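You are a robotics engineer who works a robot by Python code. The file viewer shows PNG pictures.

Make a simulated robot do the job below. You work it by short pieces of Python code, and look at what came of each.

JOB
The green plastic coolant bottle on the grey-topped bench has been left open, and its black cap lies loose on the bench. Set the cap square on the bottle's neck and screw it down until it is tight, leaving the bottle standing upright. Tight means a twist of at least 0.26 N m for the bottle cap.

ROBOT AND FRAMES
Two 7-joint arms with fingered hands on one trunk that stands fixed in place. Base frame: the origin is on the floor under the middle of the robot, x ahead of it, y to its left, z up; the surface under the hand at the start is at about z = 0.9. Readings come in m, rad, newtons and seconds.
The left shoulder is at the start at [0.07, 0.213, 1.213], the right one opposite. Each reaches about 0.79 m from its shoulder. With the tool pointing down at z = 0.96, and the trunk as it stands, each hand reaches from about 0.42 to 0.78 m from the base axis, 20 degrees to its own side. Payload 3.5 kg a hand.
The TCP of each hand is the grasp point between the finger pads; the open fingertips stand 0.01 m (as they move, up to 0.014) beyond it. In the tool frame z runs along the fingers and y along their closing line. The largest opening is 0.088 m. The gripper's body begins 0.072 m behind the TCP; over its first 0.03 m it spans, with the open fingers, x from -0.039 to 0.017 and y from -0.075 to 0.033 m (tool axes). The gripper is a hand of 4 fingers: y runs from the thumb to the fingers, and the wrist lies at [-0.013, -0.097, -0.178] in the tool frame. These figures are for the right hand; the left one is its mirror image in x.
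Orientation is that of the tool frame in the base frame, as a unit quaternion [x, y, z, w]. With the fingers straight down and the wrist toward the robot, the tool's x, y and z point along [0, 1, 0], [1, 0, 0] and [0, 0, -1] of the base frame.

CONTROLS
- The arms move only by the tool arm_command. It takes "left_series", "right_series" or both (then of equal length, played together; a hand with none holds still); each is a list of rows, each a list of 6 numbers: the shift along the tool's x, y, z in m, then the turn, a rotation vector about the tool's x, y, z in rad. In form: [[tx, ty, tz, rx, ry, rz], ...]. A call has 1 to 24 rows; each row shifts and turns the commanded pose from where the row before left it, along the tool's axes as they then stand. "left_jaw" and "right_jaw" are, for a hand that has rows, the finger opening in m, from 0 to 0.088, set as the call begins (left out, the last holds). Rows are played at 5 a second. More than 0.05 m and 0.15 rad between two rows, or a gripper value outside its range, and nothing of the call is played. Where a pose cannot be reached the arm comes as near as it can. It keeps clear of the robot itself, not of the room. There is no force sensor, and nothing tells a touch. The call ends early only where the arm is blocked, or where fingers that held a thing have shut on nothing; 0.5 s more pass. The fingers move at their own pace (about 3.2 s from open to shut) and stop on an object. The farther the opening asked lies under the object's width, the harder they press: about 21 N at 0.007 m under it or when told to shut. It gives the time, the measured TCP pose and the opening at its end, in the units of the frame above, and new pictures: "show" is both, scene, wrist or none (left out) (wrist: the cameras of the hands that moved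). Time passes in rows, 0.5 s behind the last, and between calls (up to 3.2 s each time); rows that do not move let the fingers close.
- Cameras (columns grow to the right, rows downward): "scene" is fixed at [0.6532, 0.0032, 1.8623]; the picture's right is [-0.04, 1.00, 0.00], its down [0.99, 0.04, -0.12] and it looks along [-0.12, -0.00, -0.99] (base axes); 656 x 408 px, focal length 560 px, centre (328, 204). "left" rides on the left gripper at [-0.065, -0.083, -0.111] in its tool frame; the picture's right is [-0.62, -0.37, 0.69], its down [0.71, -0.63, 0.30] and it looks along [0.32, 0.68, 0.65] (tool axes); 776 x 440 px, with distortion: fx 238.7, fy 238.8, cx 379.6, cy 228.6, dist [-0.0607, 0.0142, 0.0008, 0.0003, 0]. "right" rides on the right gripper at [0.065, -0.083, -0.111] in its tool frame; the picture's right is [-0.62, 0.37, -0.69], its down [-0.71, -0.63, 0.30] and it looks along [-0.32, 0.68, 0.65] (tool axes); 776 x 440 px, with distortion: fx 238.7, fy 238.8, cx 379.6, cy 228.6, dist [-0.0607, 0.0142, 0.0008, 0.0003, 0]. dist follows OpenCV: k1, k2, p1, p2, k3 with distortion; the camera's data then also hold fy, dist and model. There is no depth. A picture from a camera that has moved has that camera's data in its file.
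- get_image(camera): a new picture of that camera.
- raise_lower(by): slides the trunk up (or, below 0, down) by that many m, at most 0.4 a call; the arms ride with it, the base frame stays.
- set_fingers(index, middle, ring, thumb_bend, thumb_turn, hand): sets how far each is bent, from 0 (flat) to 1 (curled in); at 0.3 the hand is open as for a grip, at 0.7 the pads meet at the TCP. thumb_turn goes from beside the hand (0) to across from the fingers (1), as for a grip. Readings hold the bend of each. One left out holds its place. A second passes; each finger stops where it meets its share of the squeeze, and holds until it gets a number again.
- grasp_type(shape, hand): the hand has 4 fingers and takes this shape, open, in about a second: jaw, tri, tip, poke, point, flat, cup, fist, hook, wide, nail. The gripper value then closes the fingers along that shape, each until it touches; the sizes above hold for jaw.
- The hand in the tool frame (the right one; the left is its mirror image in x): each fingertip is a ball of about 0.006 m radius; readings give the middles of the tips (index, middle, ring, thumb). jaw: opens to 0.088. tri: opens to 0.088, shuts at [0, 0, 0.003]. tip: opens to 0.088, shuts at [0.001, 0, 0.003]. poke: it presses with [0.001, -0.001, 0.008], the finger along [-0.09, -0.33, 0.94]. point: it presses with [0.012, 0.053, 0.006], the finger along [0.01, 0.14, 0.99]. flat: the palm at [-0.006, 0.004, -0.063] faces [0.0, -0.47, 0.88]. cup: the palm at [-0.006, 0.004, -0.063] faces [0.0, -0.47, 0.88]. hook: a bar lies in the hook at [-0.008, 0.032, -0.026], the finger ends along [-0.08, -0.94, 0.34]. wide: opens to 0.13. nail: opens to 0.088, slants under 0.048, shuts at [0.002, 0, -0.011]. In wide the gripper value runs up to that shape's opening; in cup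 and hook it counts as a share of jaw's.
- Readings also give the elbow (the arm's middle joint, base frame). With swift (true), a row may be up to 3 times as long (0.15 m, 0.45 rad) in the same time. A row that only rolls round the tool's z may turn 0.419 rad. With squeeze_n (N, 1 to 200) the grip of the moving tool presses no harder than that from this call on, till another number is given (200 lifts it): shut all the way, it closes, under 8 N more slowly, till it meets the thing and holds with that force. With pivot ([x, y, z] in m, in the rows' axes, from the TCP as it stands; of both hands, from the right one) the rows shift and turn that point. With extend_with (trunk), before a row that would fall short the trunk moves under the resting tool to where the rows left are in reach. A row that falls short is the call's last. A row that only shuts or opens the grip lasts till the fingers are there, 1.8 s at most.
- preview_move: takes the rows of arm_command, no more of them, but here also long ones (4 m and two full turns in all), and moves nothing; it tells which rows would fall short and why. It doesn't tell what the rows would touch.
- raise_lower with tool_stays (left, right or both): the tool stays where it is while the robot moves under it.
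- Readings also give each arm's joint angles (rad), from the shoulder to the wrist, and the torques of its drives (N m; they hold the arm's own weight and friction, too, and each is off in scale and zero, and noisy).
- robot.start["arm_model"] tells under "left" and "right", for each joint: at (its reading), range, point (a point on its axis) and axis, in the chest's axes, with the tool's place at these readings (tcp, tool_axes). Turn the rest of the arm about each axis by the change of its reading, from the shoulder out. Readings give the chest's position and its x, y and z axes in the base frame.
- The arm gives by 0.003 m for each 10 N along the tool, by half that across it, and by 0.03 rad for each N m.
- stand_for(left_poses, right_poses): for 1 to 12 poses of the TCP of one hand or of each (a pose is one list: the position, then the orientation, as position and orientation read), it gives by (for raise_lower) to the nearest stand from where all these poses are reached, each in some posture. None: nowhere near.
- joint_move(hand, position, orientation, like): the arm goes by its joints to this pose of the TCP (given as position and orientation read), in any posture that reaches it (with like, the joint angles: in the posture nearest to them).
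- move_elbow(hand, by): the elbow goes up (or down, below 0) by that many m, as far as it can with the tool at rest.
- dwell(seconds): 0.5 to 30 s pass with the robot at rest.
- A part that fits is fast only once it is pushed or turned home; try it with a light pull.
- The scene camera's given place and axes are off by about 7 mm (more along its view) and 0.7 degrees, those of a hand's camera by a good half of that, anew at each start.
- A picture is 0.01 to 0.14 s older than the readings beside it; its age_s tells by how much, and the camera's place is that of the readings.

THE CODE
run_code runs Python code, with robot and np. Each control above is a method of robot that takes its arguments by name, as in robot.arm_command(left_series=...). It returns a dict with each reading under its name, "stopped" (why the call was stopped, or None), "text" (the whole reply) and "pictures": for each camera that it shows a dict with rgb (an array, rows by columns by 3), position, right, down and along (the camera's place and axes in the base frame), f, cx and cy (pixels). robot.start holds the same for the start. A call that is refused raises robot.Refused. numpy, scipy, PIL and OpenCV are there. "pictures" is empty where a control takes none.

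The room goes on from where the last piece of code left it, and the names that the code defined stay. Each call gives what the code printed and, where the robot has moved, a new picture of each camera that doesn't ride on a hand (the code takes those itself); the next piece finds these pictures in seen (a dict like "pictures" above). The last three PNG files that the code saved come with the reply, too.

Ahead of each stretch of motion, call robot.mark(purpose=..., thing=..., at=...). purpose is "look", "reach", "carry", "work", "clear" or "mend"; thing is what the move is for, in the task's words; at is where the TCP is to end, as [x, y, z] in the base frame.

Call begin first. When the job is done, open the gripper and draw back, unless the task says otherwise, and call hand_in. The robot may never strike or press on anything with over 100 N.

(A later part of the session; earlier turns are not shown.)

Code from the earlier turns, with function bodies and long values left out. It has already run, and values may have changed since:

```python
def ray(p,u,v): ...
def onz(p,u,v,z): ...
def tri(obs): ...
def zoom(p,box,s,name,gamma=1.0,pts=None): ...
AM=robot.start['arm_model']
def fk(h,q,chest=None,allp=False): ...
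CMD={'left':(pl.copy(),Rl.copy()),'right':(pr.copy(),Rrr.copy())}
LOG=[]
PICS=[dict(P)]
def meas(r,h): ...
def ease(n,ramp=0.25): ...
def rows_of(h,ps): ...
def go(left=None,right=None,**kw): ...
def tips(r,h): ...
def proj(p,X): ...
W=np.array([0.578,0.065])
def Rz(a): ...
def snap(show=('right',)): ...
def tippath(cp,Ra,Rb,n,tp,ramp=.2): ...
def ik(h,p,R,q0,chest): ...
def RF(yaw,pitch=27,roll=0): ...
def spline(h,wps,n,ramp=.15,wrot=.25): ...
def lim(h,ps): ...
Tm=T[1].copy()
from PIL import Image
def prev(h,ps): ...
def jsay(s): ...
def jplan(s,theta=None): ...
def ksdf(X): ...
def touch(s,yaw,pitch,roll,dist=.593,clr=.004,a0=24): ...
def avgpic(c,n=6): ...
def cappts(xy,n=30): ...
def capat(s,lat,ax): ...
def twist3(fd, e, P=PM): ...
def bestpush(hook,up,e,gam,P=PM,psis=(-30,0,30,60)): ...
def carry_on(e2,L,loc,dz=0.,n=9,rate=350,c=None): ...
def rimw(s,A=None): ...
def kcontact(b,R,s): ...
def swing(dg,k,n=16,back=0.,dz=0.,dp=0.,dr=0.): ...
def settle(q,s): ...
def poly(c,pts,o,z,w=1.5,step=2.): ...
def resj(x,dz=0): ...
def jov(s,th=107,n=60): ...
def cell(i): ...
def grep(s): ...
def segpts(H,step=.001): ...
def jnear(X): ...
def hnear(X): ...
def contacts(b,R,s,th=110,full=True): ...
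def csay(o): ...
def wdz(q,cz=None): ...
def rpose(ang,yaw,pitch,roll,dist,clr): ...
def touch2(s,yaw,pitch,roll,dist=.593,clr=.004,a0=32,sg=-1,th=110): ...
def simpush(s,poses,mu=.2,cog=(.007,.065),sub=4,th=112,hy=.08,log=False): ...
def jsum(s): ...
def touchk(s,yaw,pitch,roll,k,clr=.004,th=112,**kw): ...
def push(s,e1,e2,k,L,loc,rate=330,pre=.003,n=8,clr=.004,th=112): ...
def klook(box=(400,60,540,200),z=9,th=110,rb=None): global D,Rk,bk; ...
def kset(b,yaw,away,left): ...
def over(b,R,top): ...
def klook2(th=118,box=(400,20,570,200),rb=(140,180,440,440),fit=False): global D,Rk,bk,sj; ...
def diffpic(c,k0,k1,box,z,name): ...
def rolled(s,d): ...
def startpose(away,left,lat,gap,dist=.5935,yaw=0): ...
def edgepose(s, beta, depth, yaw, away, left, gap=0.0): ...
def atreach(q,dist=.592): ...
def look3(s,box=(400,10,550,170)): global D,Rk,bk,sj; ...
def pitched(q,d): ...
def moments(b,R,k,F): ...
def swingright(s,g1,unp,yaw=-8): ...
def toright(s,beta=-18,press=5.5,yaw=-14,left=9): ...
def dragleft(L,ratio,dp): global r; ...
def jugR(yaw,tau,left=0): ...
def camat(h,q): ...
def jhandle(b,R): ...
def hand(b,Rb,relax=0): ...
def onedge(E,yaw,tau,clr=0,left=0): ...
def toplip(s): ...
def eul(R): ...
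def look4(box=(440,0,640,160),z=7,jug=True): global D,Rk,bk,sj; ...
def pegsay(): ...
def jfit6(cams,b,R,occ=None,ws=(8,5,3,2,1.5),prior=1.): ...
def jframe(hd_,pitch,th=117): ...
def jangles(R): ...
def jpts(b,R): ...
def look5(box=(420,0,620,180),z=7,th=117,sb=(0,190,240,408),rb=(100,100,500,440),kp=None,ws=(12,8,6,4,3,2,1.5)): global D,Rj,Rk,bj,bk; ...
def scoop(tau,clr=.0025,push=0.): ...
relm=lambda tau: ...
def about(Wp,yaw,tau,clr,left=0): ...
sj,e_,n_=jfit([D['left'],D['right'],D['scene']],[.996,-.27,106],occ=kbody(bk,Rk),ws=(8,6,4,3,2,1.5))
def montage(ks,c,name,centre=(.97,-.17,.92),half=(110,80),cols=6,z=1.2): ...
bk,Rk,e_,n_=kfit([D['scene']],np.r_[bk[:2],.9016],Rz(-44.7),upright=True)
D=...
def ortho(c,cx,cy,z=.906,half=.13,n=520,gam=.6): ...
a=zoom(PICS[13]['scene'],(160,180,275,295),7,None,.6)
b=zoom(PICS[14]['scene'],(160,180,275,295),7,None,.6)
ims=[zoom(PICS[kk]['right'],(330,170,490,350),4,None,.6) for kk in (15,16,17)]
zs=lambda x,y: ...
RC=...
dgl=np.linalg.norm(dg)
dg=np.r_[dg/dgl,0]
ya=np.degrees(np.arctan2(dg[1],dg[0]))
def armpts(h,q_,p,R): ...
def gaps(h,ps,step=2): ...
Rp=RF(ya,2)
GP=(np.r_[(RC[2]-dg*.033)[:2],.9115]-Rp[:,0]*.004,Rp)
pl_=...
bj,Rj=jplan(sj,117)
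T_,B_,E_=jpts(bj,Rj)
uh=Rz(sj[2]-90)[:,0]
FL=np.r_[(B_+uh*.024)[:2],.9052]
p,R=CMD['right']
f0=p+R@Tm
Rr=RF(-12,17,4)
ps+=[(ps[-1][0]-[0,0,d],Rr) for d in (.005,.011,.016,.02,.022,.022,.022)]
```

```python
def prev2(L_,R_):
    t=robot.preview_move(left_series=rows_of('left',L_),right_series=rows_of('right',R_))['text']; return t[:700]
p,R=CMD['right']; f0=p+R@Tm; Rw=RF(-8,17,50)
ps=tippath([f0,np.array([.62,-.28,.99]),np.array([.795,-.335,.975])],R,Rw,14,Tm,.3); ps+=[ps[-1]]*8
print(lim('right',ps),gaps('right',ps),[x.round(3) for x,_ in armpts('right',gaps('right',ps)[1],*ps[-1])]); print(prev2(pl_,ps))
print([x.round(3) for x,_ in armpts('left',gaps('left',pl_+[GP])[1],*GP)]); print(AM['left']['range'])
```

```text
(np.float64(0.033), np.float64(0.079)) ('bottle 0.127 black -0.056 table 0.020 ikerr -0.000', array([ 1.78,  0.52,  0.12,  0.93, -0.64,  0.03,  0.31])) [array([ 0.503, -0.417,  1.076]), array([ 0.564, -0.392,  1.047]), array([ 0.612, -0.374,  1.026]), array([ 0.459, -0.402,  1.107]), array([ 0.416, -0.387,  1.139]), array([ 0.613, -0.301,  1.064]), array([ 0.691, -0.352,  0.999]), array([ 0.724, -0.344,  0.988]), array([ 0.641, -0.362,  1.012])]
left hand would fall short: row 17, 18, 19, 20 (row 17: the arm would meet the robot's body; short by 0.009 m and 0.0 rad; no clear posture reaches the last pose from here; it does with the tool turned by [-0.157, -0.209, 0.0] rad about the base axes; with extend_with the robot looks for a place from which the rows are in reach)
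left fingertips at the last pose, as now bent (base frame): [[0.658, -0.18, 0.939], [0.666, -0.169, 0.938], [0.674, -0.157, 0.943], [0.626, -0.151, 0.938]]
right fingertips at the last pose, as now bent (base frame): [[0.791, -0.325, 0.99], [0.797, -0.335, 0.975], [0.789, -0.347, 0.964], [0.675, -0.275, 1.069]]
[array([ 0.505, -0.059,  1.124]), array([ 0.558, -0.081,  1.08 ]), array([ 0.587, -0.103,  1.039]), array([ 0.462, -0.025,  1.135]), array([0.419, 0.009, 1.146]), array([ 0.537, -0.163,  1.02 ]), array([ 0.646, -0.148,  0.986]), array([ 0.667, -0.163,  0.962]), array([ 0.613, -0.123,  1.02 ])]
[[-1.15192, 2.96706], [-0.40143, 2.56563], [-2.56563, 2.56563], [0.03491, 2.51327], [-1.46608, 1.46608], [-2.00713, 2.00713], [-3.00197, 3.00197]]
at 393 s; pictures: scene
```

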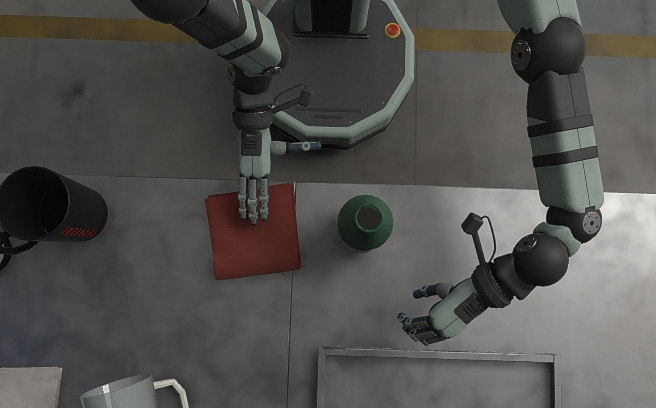

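```python
ch=np.array(LOG[-1]['chest position']); q0=np.array([1.61,-0.35,0.87,0.49,0.51,-0.27,-0.88])
for dxy in ([0,0],[-.02,.02],[-.035,.015]):
  for yaw,pit,rol in [(-36,2,0),(-36,7,0),(-50,3,3),(-50,6,5),(-60,4,8),(-70,3,12)]:
    Rp=RF(yaw,pit,rol); G_=(np.r_[(RC[2]-dg*.033)[:2]+dxy,.9115]-Rp[:,0]*.004,Rp); q_,e=ik('left',*G_,q0,ch)
    t=robot.preview_move(left_series=rows_of('left',pl_[3:14:3]+[(G_[0]+[0,0,.06],Rp),G_]))['text']
    print(dxy,yaw,pit,rol,q_,e,t[:110].replace('\n',' '))
```

```text
[0, 0] -36 2 0 [ 1.61 -0.4   0.87  0.49  0.51 -0.27 -0.88] 0.0623 left hand would fall short: row 5, 6 (row 5: joint 2 at its end (1 is at the shoulder); short by 0.022 m and 0
[0, 0] -36 7 0 [ 1.62 -0.38  0.89  0.55  0.49 -0.19 -0.88] 0.0 every row is in reach left fingertips at the last pose, as now bent (base frame): [[0.658, -0.18, 0.911], [0.6
[0, 0] -50 3 3 [ 1.61 -0.4   0.7   0.46  0.31 -0.44 -0.94] 0.0376 left hand would fall short: row 5, 6 (row 5: joint 2 at its end (1 is at the shoulder); short by 0.004 m and 0
[0, 0] -50 6 5 [ 1.61 -0.38  0.8   0.49  0.37 -0.36 -1.05] 0.0 every row is in reach left fingertips at the last pose, as now bent (base frame): [[0.653, -0.182, 0.91], [0.6
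[0, 0] -60 4 8 [ 1.6  -0.4   0.66  0.43  0.23 -0.5  -1.08] 0.0146 left hand would fall short: row 6 (row 6: joint 2 at its end (1 is at the shoulder); short by 0.009 m and 0.0 
[0, 0] -70 3 12 [ 1.59 -0.4   0.6   0.4   0.14 -0.57 -1.19] 0.0193 left hand would fall short: row 6 (row 6: joint 2 at its end (1 is at the shoulder); short by 0.029 m and 0.0 
[-0.02, 0.02] -36 2 0 [ 1.7  -0.3   0.92  0.74  0.56 -0.18 -0.85] 0.0 every row is in reach left fingertips at the last pose, as now bent (base frame): [[0.638, -0.16, 0.909], [0.6
[-0.02, 0.02] -36 7 0 [ 1.72 -0.22  0.94  0.91  0.48 -0.02 -0.82] 0.0 every row is in reach left fingertips at the last pose, as now bent (base frame): [[0.638, -0.16, 0.911], [0.6
[-0.02, 0.02] -50 3 3 [ 1.71 -0.26  0.87  0.76  0.42 -0.28 -1.03] 0.0 every row is in reach left fingertips at the last pose, as now bent (base frame): [[0.633, -0.162, 0.909], [0.
[-0.02, 0.02] -50 6 5 [ 1.73 -0.22  0.87  0.88  0.37 -0.16 -1.02] 0.0 every row is in reach left fingertips at the last pose, as now bent (base frame): [[0.633, -0.162, 0.91], [0.6
[-0.02, 0.02] -60 4 8 [ 1.72 -0.24  0.82  0.81  0.31 -0.3  -1.16] 0.0 every row is in reach left fingertips at the last pose, as now bent (base frame): [[0.629, -0.163, 0.909], [0.
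[-0.02, 0.02] -70 3 12 [ 1.72 -0.25  0.77  0.78  0.23 -0.38 -1.29] 0.0 every row is in reach left fingertips at the last pose, as now bent (base frame): [[0.625, -0.163, 0.908], [0.
[-0.035, 0.015] -36 2 0 [ 1.73 -0.28  0.95  0.85  0.58 -0.11 -0.81] 0.0 every row is in reach left fingertips at the last pose, as now bent (base frame): [[0.623, -0.165, 0.909], [0.
[-0.035, 0.015] -36 7 0 [ 1.75 -0.21  0.95  1.    0.5   0.03 -0.78] 0.0 every row is in reach left fingertips at the last pose, as now bent (base frame): [[0.623, -0.165, 0.911], [0.
[-0.035, 0.015] -50 3 3 [ 1.74 -0.24  0.89  0.88  0.43 -0.21 -1.  ] 0.0 every row is in reach left fingertips at the last pose, as now bent (base frame): [[0.618, -0.167, 0.909], [0.
[-0.035, 0.015] -50 6 5 [ 1.76 -0.2   0.89  0.97  0.38 -0.1  -1.  ] 0.0 every row is in reach left fingertips at the last pose, as now bent (base frame): [[0.618, -0.167, 0.91], [0.6
[-0.035, 0.015] -60 4 8 [ 1.76 -0.22  0.84  0.91  0.32 -0.23 -1.14] 0.0 every row is in reach left fingertips at the last pose, as now bent (base frame): [[0.614, -0.168, 0.909], [0.
[-0.035, 0.015] -70 3 12 [ 1.76 -0.23  0.79  0.9   0.24 -0.31 -1.27] 0.0 every row is in reach left fingertips at the last pose, as now bent (base frame): [[0.61, -0.168, 0.908], [0.6
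at 393 s; pictures: scene
```

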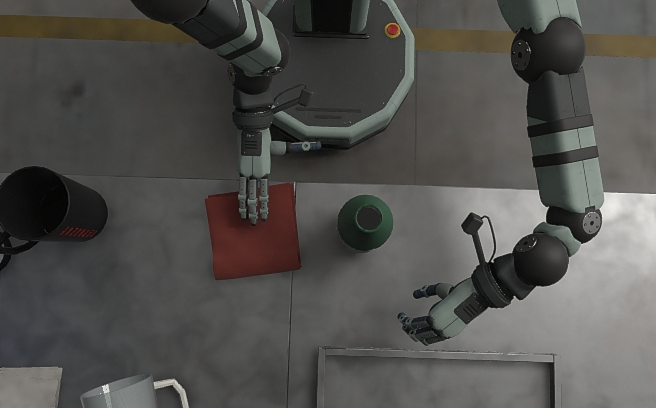

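```python
Rp=RF(-37,7.5); GP=(np.r_[(RC[2]-dg*.030)[:2],.9135]-Rp[:,0]*.004,Rp)
pl_=spline('left',[(np.array([.70,.09,1.08]),RF(-36,16,-12)),(np.array([.672,-.07,1.085]),RF(-36,14,0)),(GP[0]+[0,.008,.085],RF(-37,10)),(GP[0]+[0,0,.03],Rp)],22,ramp=.2)
p,R=CMD['right']; f0=p+R@Tm; Rw=RF(-8,20,4)
ps=tippath([f0,np.array([.55,-.2,.985]),np.array([.52,-.30,.99])],R,Rw,12,Tm,.3); ps+=[ps[-1]]*10
print(lim('right',ps),gaps('right',ps),lim('left',pl_),gaps('left',pl_+[GP])); t=prev2(pl_,ps); print(t)
if t.startswith('every'):
    SHOW=['left']; robot.mark(purpose='mend',thing='red rag, as a tongue for the clear jug',at=GP[0].tolist())
    r=go(left=pl_,right=ps,left_jaw=.036); D=snap(()); zoom(D['left'],(200,100,600,440),3,'l.png',.6,proj(D['left'],np.vstack([tips(r,'left')-[0,0,.03],RC]))); zoom(D['scene'],(100,140,420,380),3,'s.png',.7)
```

```text
(np.float64(0.024), np.float64(0.013)) ('bottle 0.127 black 0.094 table 0.021 ikerr -0.000', array([ 2.56,  0.78, -0.04,  2.47,  0.02,  0.96, -0.63])) (np.float64(0.028), np.float64(0.065)) ('bottle 0.054 black 0.192 table 0.037 ikerr -0.000', array([ 1.66, -0.4 ,  0.69,  0.58,  0.35, -0.26, -0.69]))
every row is in reach
left fingertips at the last pose, as now bent (base frame): [[0.66, -0.182, 0.943], [0.668, -0.171, 0.942], [0.676, -0.16, 0.946], [0.629, -0.153, 0.938]]
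right fingertips at the last pose, as now bent (base frame): [[0.517, -0.282, 0.993], [0.522, -0.3, 0.989], [0.513, -0.316, 0.991], [0.406, -0.184, 1.018]]
t 397.3 stopped None chest [0.0032, -0.002, 1.1775]
left [ 0.6467 -0.165   0.944 ] err mm [-1.  -2.2  0.5] rot [-0.001  -0.0046 -0.0003] w 0.034 bend [0.54, 0.53, 0.54, 0.54, 1.0]
   tips [[-0.0044, 0.0237, 0.003], [0.009, 0.0243, 0.0035], [0.0224, 0.0236, 0.0], [0.0003, -0.024, 0.0028]]
   q [1.792, -0.401, 0.583, 0.703, 0.264, -0.278, -0.51] tau [14.47, 1.18, 2.31, -5.55, -0.63, 0.43, 0.15]
at 397 s; pictures: scene, l.png, s.png
```

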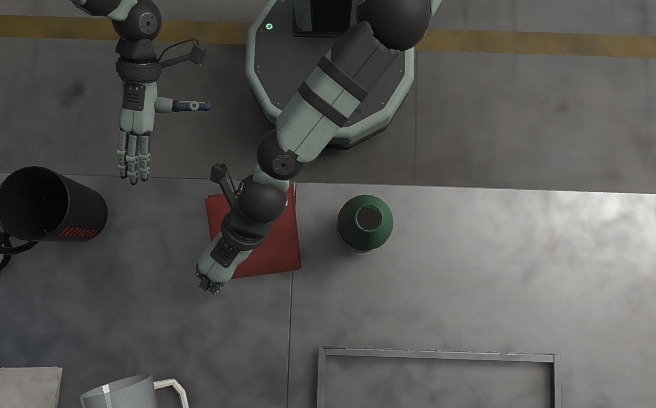

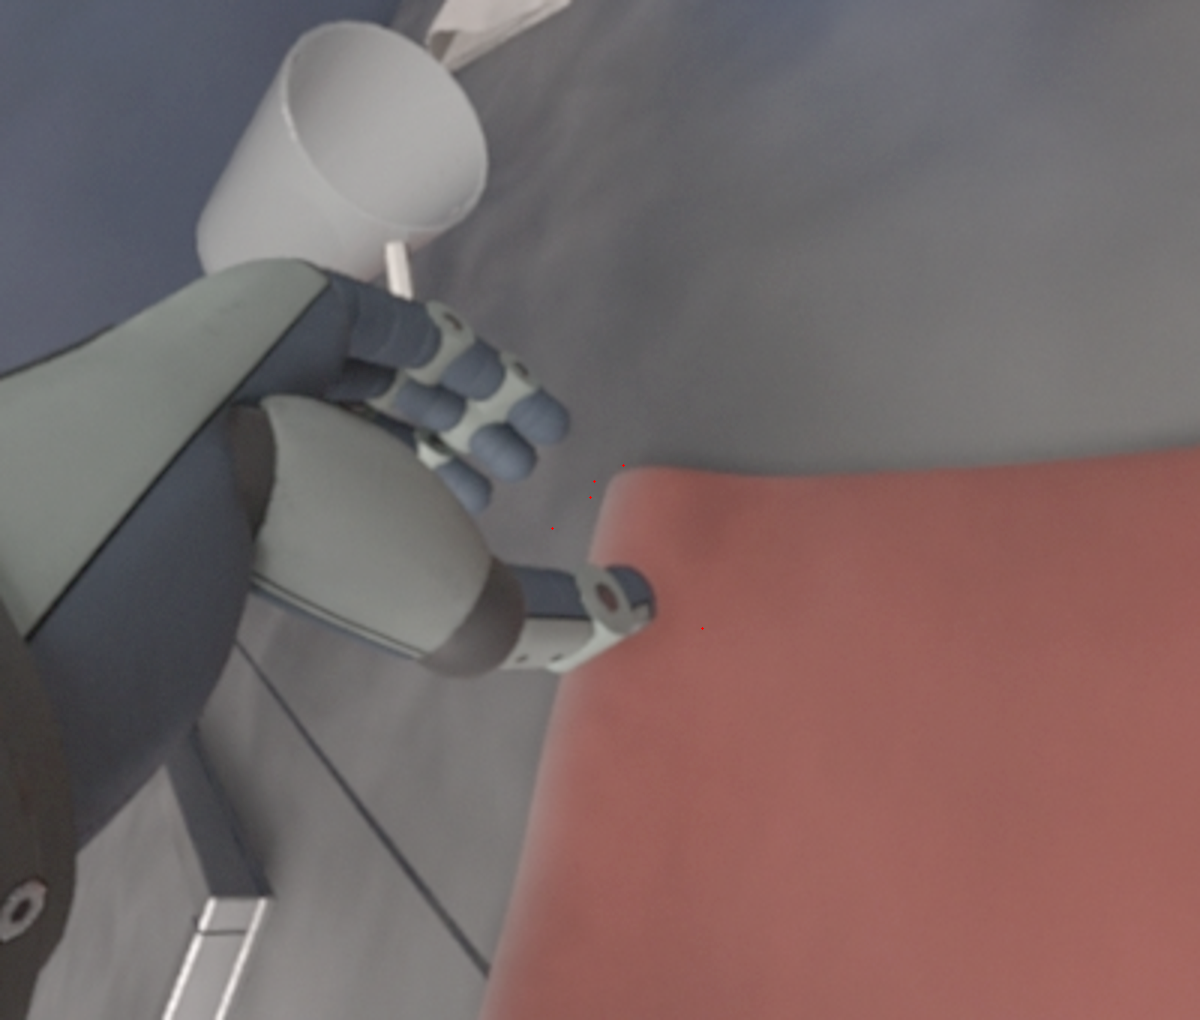

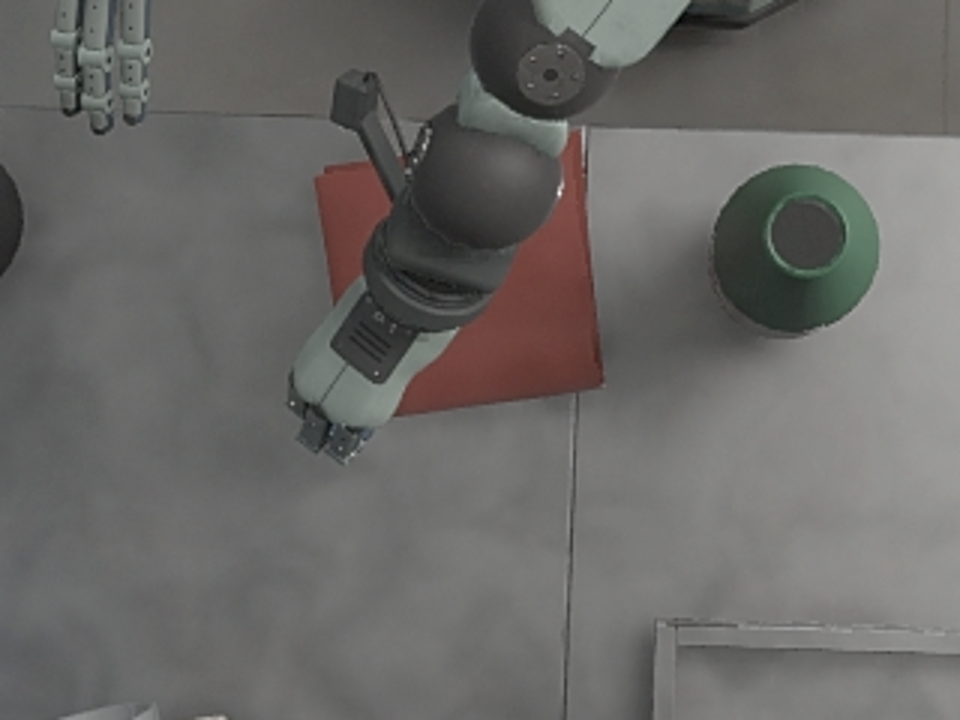

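```python
G_=GP[0]-dg*.006
ps=[(CMD['left'][0]+(G_+[0,0,-.0005]-CMD['left'][0])*s,Rp) for s in ease(5,.3)]
r=go(left=ps); print(tips(r,'left'))
r=go(left=[(G_+[0,0,-.0005-.0028*min(1,i/4)],Rp) for i in range(1,8)],left_jaw=0.,squeeze_n=12); print(tips(r,'left'))
D=snap(()); zoom(D['left'],(250,150,600,440),4,'l.png',.6); zoom(D['right'],(0,0,776,440),2,'r.png',.6)
```

```text
t 398.8 stopped None chest [0.0024, -0.0028, 1.1775]
left [ 0.6415 -0.162   0.9156] err mm [-1.3 -2.7  2.6] rot [-0.0046 -0.0062  0.0014] w 0.0343 bend [0.54, 0.53, 0.54, 0.55, 1.0]
   tips [[-0.0044, 0.0237, 0.003], [0.009, 0.0243, 0.0035], [0.0224, 0.0236, 0.0], [0.0001, -0.023, 0.0014]]
   q [1.745, -0.394, 0.564, 0.724, 0.241, -0.22, -0.513] tau [12.04, 0.61, 1.91, -4.03, 0.04, -0.03, 0.05]
[[ 0.658  -0.1799  0.9159]
 [ 0.6665 -0.1696  0.9155]
 [ 0.6736 -0.1581  0.9189]
 [ 0.6235 -0.1484  0.911 ]]
t 402.1 stopped None chest [0.0027, -0.0028, 1.1774]
left [ 0.6413 -0.1618  0.9142] err mm [-1.5 -2.5  4. ] rot [-0.0046 -0.0108 -0.0002] w 0.0 bend [0.71, 0.71, 0.72, 0.7, 1.0]
   tips [[-0.0065, -0.0001, 0.0032], [0.0085, 0.0031, 0.0018], [0.0228, -0.0023, -0.0003], [0.0006, 0.0021, 0.0016]]
   q [1.74, -0.396, 0.56, 0.723, 0.241, -0.213, -0.515] tau [11.73, 1.05, 2.13, -3.14, -0.13, -0.18, 0.09]
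[[ 0.6377 -0.1672  0.911 ]
 [ 0.6491 -0.157   0.9129]
 [ 0.6532 -0.1422  0.9142]
 [ 0.6435 -0.1627  0.9129]]
at 403 s; pictures: scene, l.png, r.png
```

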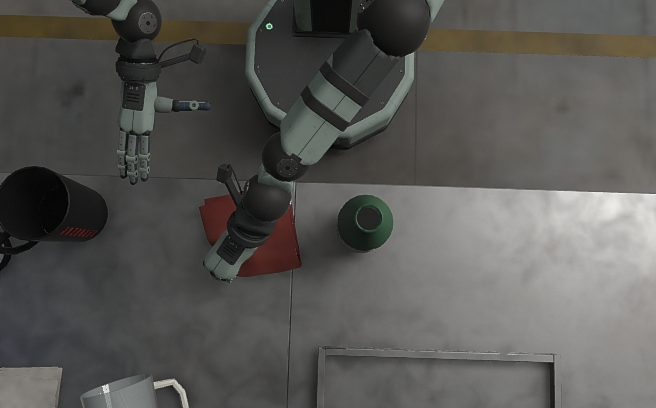

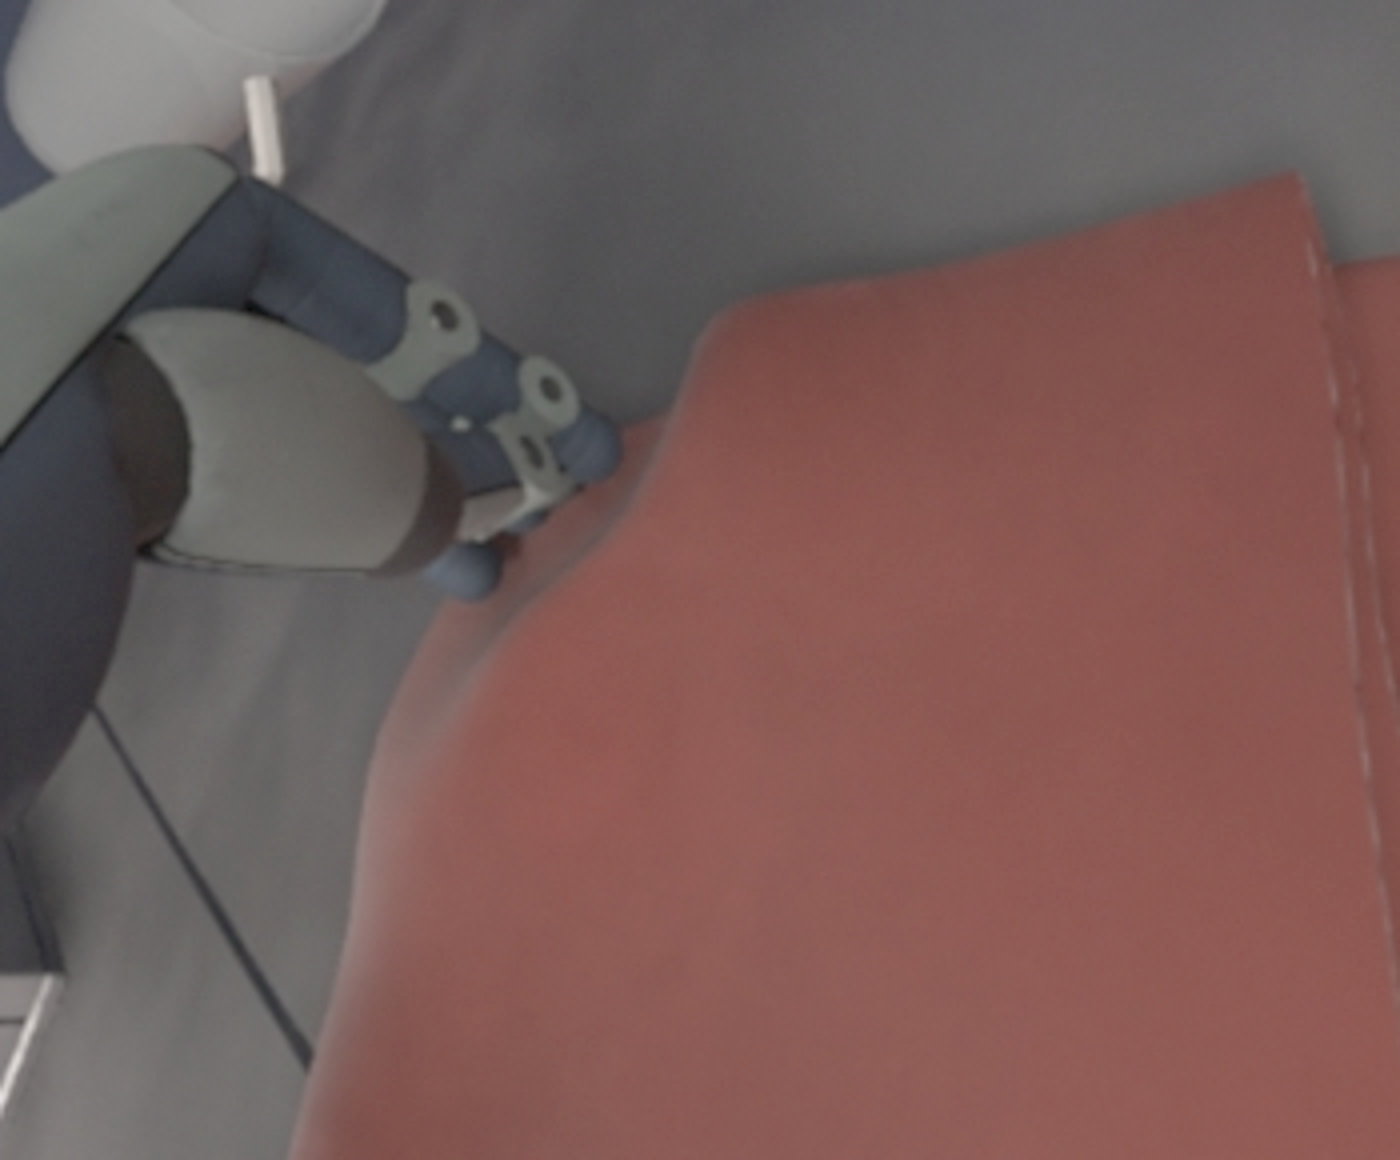

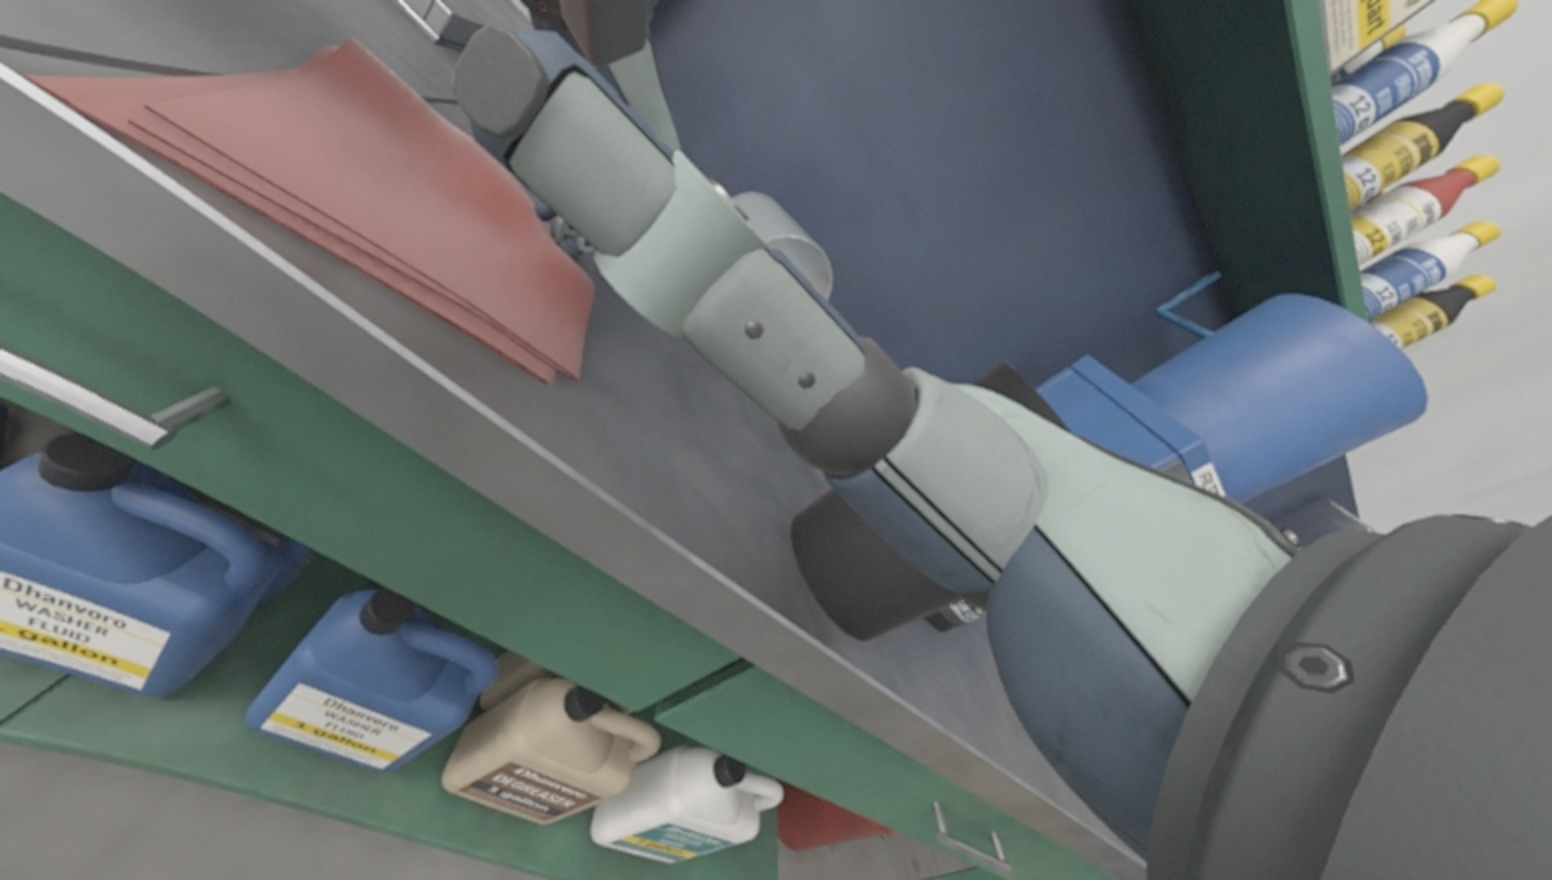

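```python
p0,Rq=CMD['left']; C_=np.array([.555,-.095,p0[2]+.0012]); d0=(p0-C_)[:2]; a0=np.degrees(np.arctan2(d0[1],d0[0])); r0_=np.linalg.norm(d0)
ps=[]
for s in ease(18,.25):
    a_=a0+(-111-a0)*s; ps.append((C_+Rz(a_)[:,0]*(r0_+.008*s)+[0,0,-.0005*s],RF(-37+(a_-a0),7.5-3.5*s,3*s)))
t=prev('left',ps); print(lim('left',ps),t,gaps('left',ps),ps[-1][0])
if t.startswith('every'):
    robot.mark(purpose='mend',thing='red rag, as a tongue for the clear jug',at=ps[-1][0].tolist())
    r=go(left=ps); print(tips(r,'left'))
    D=snap(()); zoom(D['left'],(0,0,776,440),2,'l.png',.6); zoom(D['right'],(0,0,500,300),3,'r.png',.6); zoom(D['scene'],(100,100,420,340),3,'s.png',.7)
```

```text
(np.float64(0.011), np.float64(0.096)) left hand would fall short: row 11 (row 11: joint 2 at its end (1 is at the shoulder); short by 0.01 m and 0.087 rad; the last pose is in reach with the trunk moved by -0.05 m; with extend_with the robot looks for a place from which the rows are in reach)
 ('bottle 0.067 black 0.116 table 0.034 ikerr -0.009', array([ 1.61, -0.4 ,  0.74,  0.52,  0.02, -1.01, -1.59])) [ 0.5131 -0.2041  0.9109]
at 405 s; pictures: scene
```

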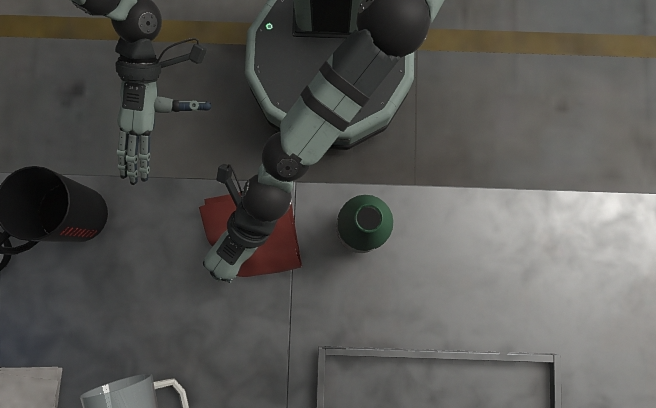

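```python
for dp,dr,dy in [(4,3,.004),(7,5,.008),(9,6,.012)]:
    ps=[]
    for s in ease(18,.25):
        a_=a0+(-111-a0)*s; ps.append((C_+Rz(a_)[:,0]*(r0_+.008*s)+[0,dy*s,-.0005*s],RF(-37+(a_-a0),7.5+dp*min(1,2*s),dr*s)))
    t=prev('left',ps); print(lim('left',ps),t,gaps('left',ps),ps[-1][0])
    if t.startswith('every'):
        robot.mark(purpose='mend',thing='red rag, as a tongue for the clear jug',at=ps[-1][0].tolist())
        r=go(left=ps); print(tips(r,'left'))
        D=snap(()); zoom(D['left'],(0,0,776,440),2,'l.png',.6); zoom(D['right'],(0,0,500,300),3,'r.png',.6); zoom(D['scene'],(100,100,420,340),3,'s.png',.7); break
```

```text
(np.float64(0.011), np.float64(0.097)) every row is in reach
 ('bottle 0.033 black 0.125 table 0.035 ikerr -0.000', array([ 1.51, -0.37,  0.62,  0.41, -0.42, -1.06, -1.27])) [ 0.5131 -0.2001  0.9109]
t 411.1 stopped None chest [0.0038, -0.002, 1.1783]
left [ 0.5128 -0.2023  0.9142] err mm [-0.3 -2.2  3.3] rot [-0.0024 -0.004   0.0032] w 0.0 bend [0.71, 0.71, 0.72, 0.7, 1.0]
   tips [[-0.0059, 0.0006, 0.0031], [0.0085, 0.0014, 0.0024], [0.0228, -0.0023, -0.0003], [0.0018, 0.0029, 0.0016]]
   q [1.513, -0.372, 0.623, 0.419, -0.417, -1.04, -1.279] tau [11.27, -1.2, 1.96, -3.27, -0.13, -0.35, 0.1]
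[[ 0.507  -0.2013  0.911 ]
 [ 0.5201 -0.2072  0.9126]
 [ 0.5348 -0.2085  0.9153]
 [ 0.5134 -0.2059  0.9133]]
at 411 s; pictures: scene, l.png, r.png, s.png
```

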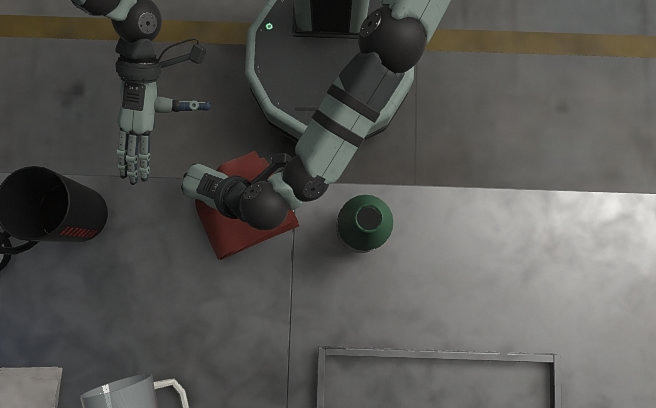

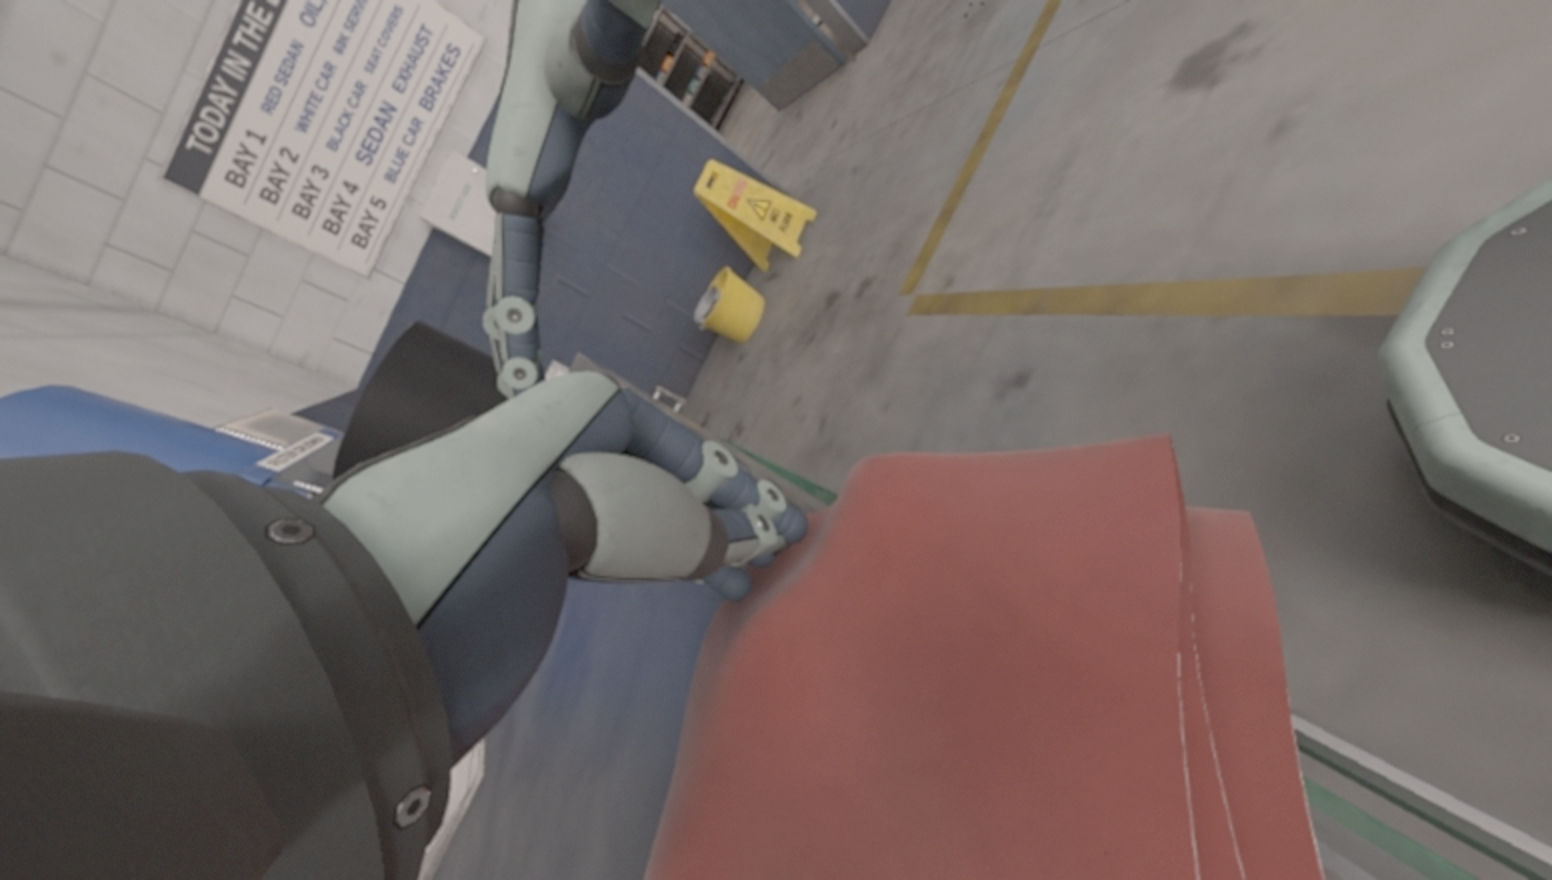

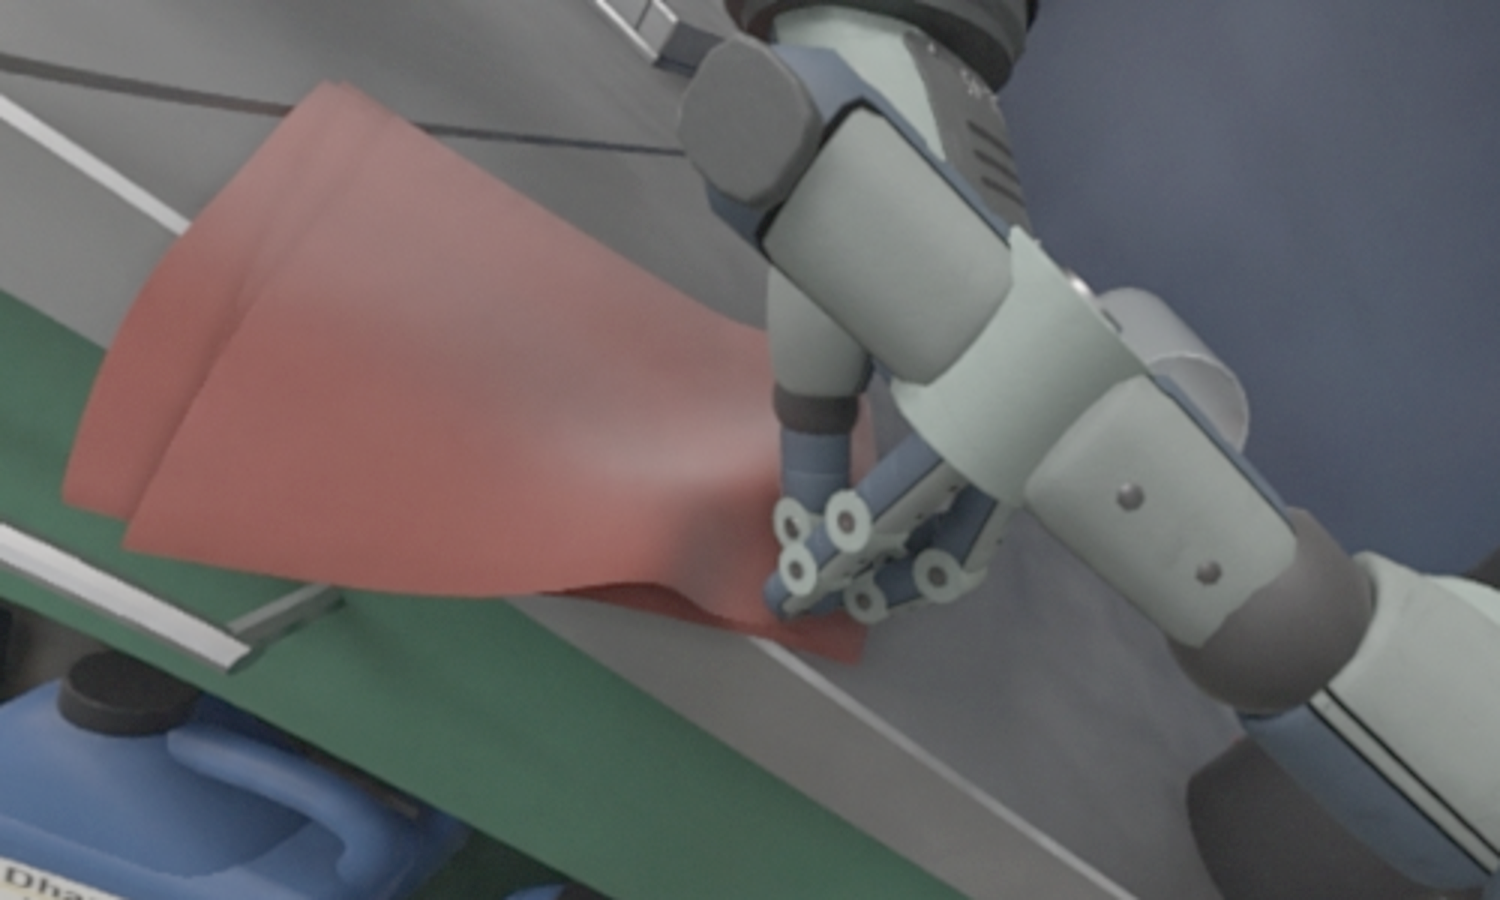

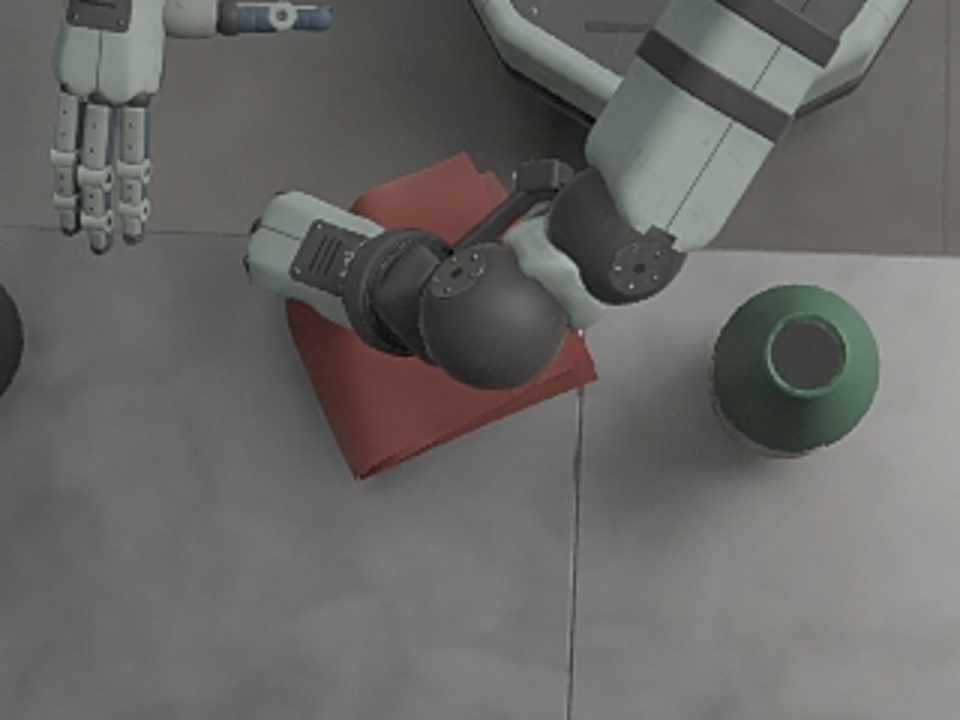

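```python
S1=tri([(D['scene'],(100+465/3,100+152/3)),(D['left'],(1170/2,436/2)),(D['right'],(124/3,549/3))]) if 0 else None
def tri2(obs):
    A=np.zeros((3,3)); b_=np.zeros(3); rs=[]
    for c,(u,v) in obs:
        o,w=ray(c,u,v); w=w/np.linalg.norm(w); M_=np.eye(3)-np.outer(w,w); A+=M_; b_+=M_@o; rs.append((M_,o))
    x=np.linalg.solve(A,b_); return x.round(4),[round(np.linalg.norm(M_@(x-o))*1e3,1) for M_,o in rs]
print(tri2([(D['scene'],(100+465/3,100+152/3)),(D['left'],(1170/2,436/2)),(D['right'],(124/3,549/3))]))
print(tri2([(D['scene'],(100+492/3,100+171/3)),(D['left'],(1249/2,513/2)),(D['right'],(62/3,500/3))]))
p0,Rq=CMD['left']; Rp=RF(-25,52); PRE=(np.array([.405,-.095,.915]),Rp)
ps=spline('left',[(p0+[-.003,.006,.04],RF(-105,13,3)),(np.array([.43,-.12,.965]),RF(-55,35)),PRE],20,ramp=.15,wrot=.15)
t=prev('left',ps); print(lim('left',ps),t,gaps('left',ps))
```

```text
(array([ 0.4449, -0.124 ,  0.8875]), [np.float64(1.1), np.float64(0.2), np.float64(1.0)])
(array([ 0.4541, -0.1089,  0.8779]), [np.float64(0.7), np.float64(0.3), np.float64(0.9)])
(np.float64(0.016), np.float64(0.124)) left hand would fall short: row 18, 19 (row 18: joint 5, 7 at its end (1 is at the shoulder); short by 0.004 m and 0.035 rad; another posture of the arm reaches the last pose; with extend_with the robot looks for a place from which the rows are in reach)
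 ('bottle 0.033 black 0.136 table 0.039 ikerr -0.056', array([ 0.69,  0.23,  1.2 ,  1.98, -1.47,  0.56, -3.  ]))
at 411 s; pictures: scene
```

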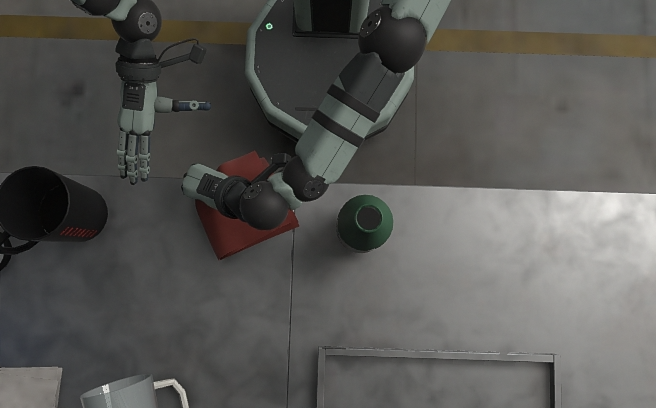

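```python
S1=np.array([.452,-.113,.884])
for yaw,pit in [(-25,35),(-35,40),(-45,45),(-45,35),(-55,45)]:
    Rp=RF(yaw,pit); G_=S1+[.018,-.004,.012]; PRE=(G_-Rz(yaw)[:,0]*.05+[-.005,0,.012],Rp)
    ps=spline('left',[(p0+[-.003,.006,.04],RF(-105,13,3)),(np.array([.43,-.12,.965]),RF(-65,25)),PRE],19,ramp=.15,wrot=.15)+[((G_+PRE[0])/2,Rp),(G_,Rp)]
    t=prev('left',ps); print(yaw,pit,lim('left',ps),t,gaps('left',ps))
```

```text
-25 35 (np.float64(0.028), np.float64(0.12)) every row is in reach
 ('bottle 0.034 black 0.136 table 0.033 ikerr -0.000', array([ 1.59,  0.04,  0.88,  1.91, -0.1 ,  1.34, -1.06]))
-35 40 (np.float64(0.028), np.float64(0.111)) every row is in reach
 ('bottle 0.034 black 0.136 table 0.032 ikerr -0.000', array([ 1.34,  0.19,  0.87,  1.87, -0.91,  1.  , -1.99]))
-45 45 (np.float64(0.027), np.float64(0.106)) every row is in reach
 ('bottle 0.033 black 0.136 table 0.031 ikerr -0.000', array([ 1.48,  0.12,  0.61,  1.81, -1.04,  0.81, -1.83]))
-45 35 (np.float64(0.027), np.float64(0.103)) every row is in reach
 ('bottle 0.032 black 0.136 table 0.030 ikerr -0.000', array([ 1.71,  0.07,  0.6 ,  1.89, -0.61,  0.89, -1.37]))
-55 45 (np.float64(0.027), np.float64(0.111)) every row is in reach
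 ('bottle 0.033 black 0.136 table 0.028 ikerr -0.000', array([ 1.55,  0.15,  0.56,  1.77, -0.96,  0.58, -1.7 ]))
at 411 s; pictures: scene
```

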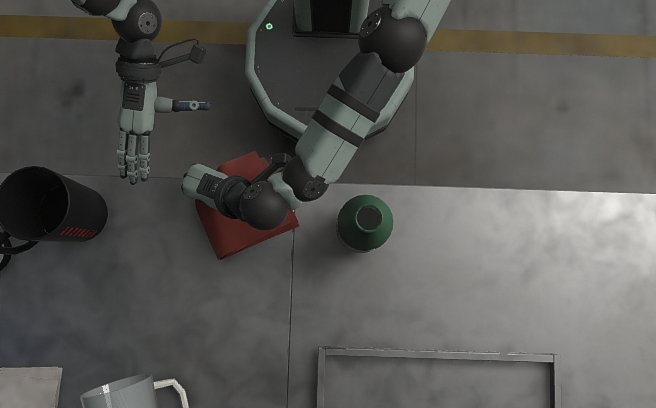

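```python
Rp=RF(-26,40); TH=np.array([0,-.041,.002]); PRE=(np.array([.425,-.100,.868])-Rp@TH,Rp)
ps=spline('left',[(p0+[-.003,.006,.04],RF(-105,13,3)),(np.array([.45,-.135,.97]),RF(-60,24)),(PRE[0]+[-.008,.004,.04],RF(-30,37)),PRE],22,ramp=.15,wrot=.15)
t=prev('left',ps); print(PRE[0],lim('left',ps),t,gaps('left',ps))
if t.startswith('every'):
    robot.mark(purpose='mend',thing='red rag, as a tongue for the clear jug',at=[.475,-.118,.925])
    r=go(left=ps,left_jaw=.07); print(tips(r,'left'))
    D=snap(()); zoom(D['left'],(200,140,600,440),3,'l.png',.6); zoom(D['right'],(0,0,500,300),3,'r.png',.6); zoom(D['scene'],(170,110,330,280),6,'s.png',.7)
```

```text
[ 0.4521 -0.1132  0.8959] (np.float64(0.014), np.float64(0.121)) every row is in reach
 ('bottle 0.032 black 0.136 table 0.039 ikerr -0.000', array([ 1.73, -0.14,  0.71,  1.96,  0.02,  1.47, -0.68]))
t 416.1 stopped None chest [0.0037, -0.0021, 1.178]
left [ 0.4509 -0.1153  0.8943] err mm [-1.2 -2.1 -1.6] rot [ 0.0025 -0.0001  0.0008] w 0.0689 bend [0.38, 0.38, 0.38, 0.4, 0.99]
   tips [[-0.0051, 0.0419, 0.0027], [0.0094, 0.0407, 0.0027], [0.0245, 0.0415, 0.0001], [0.0005, -0.0424, 0.0012]]
   q [1.712, -0.154, 0.771, 1.944, 0.278, 1.47, -0.48] tau [11.01, 0.4, 4.85, -0.79, -0.52, 0.5, 0.13]
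[[ 0.4791 -0.1348  0.9191]
 [ 0.4846 -0.1213  0.9184]
 [ 0.4903 -0.1073  0.9209]
 [ 0.4226 -0.1009  0.8662]]
at 416 s; pictures: scene, l.png, r.png, s.png
```

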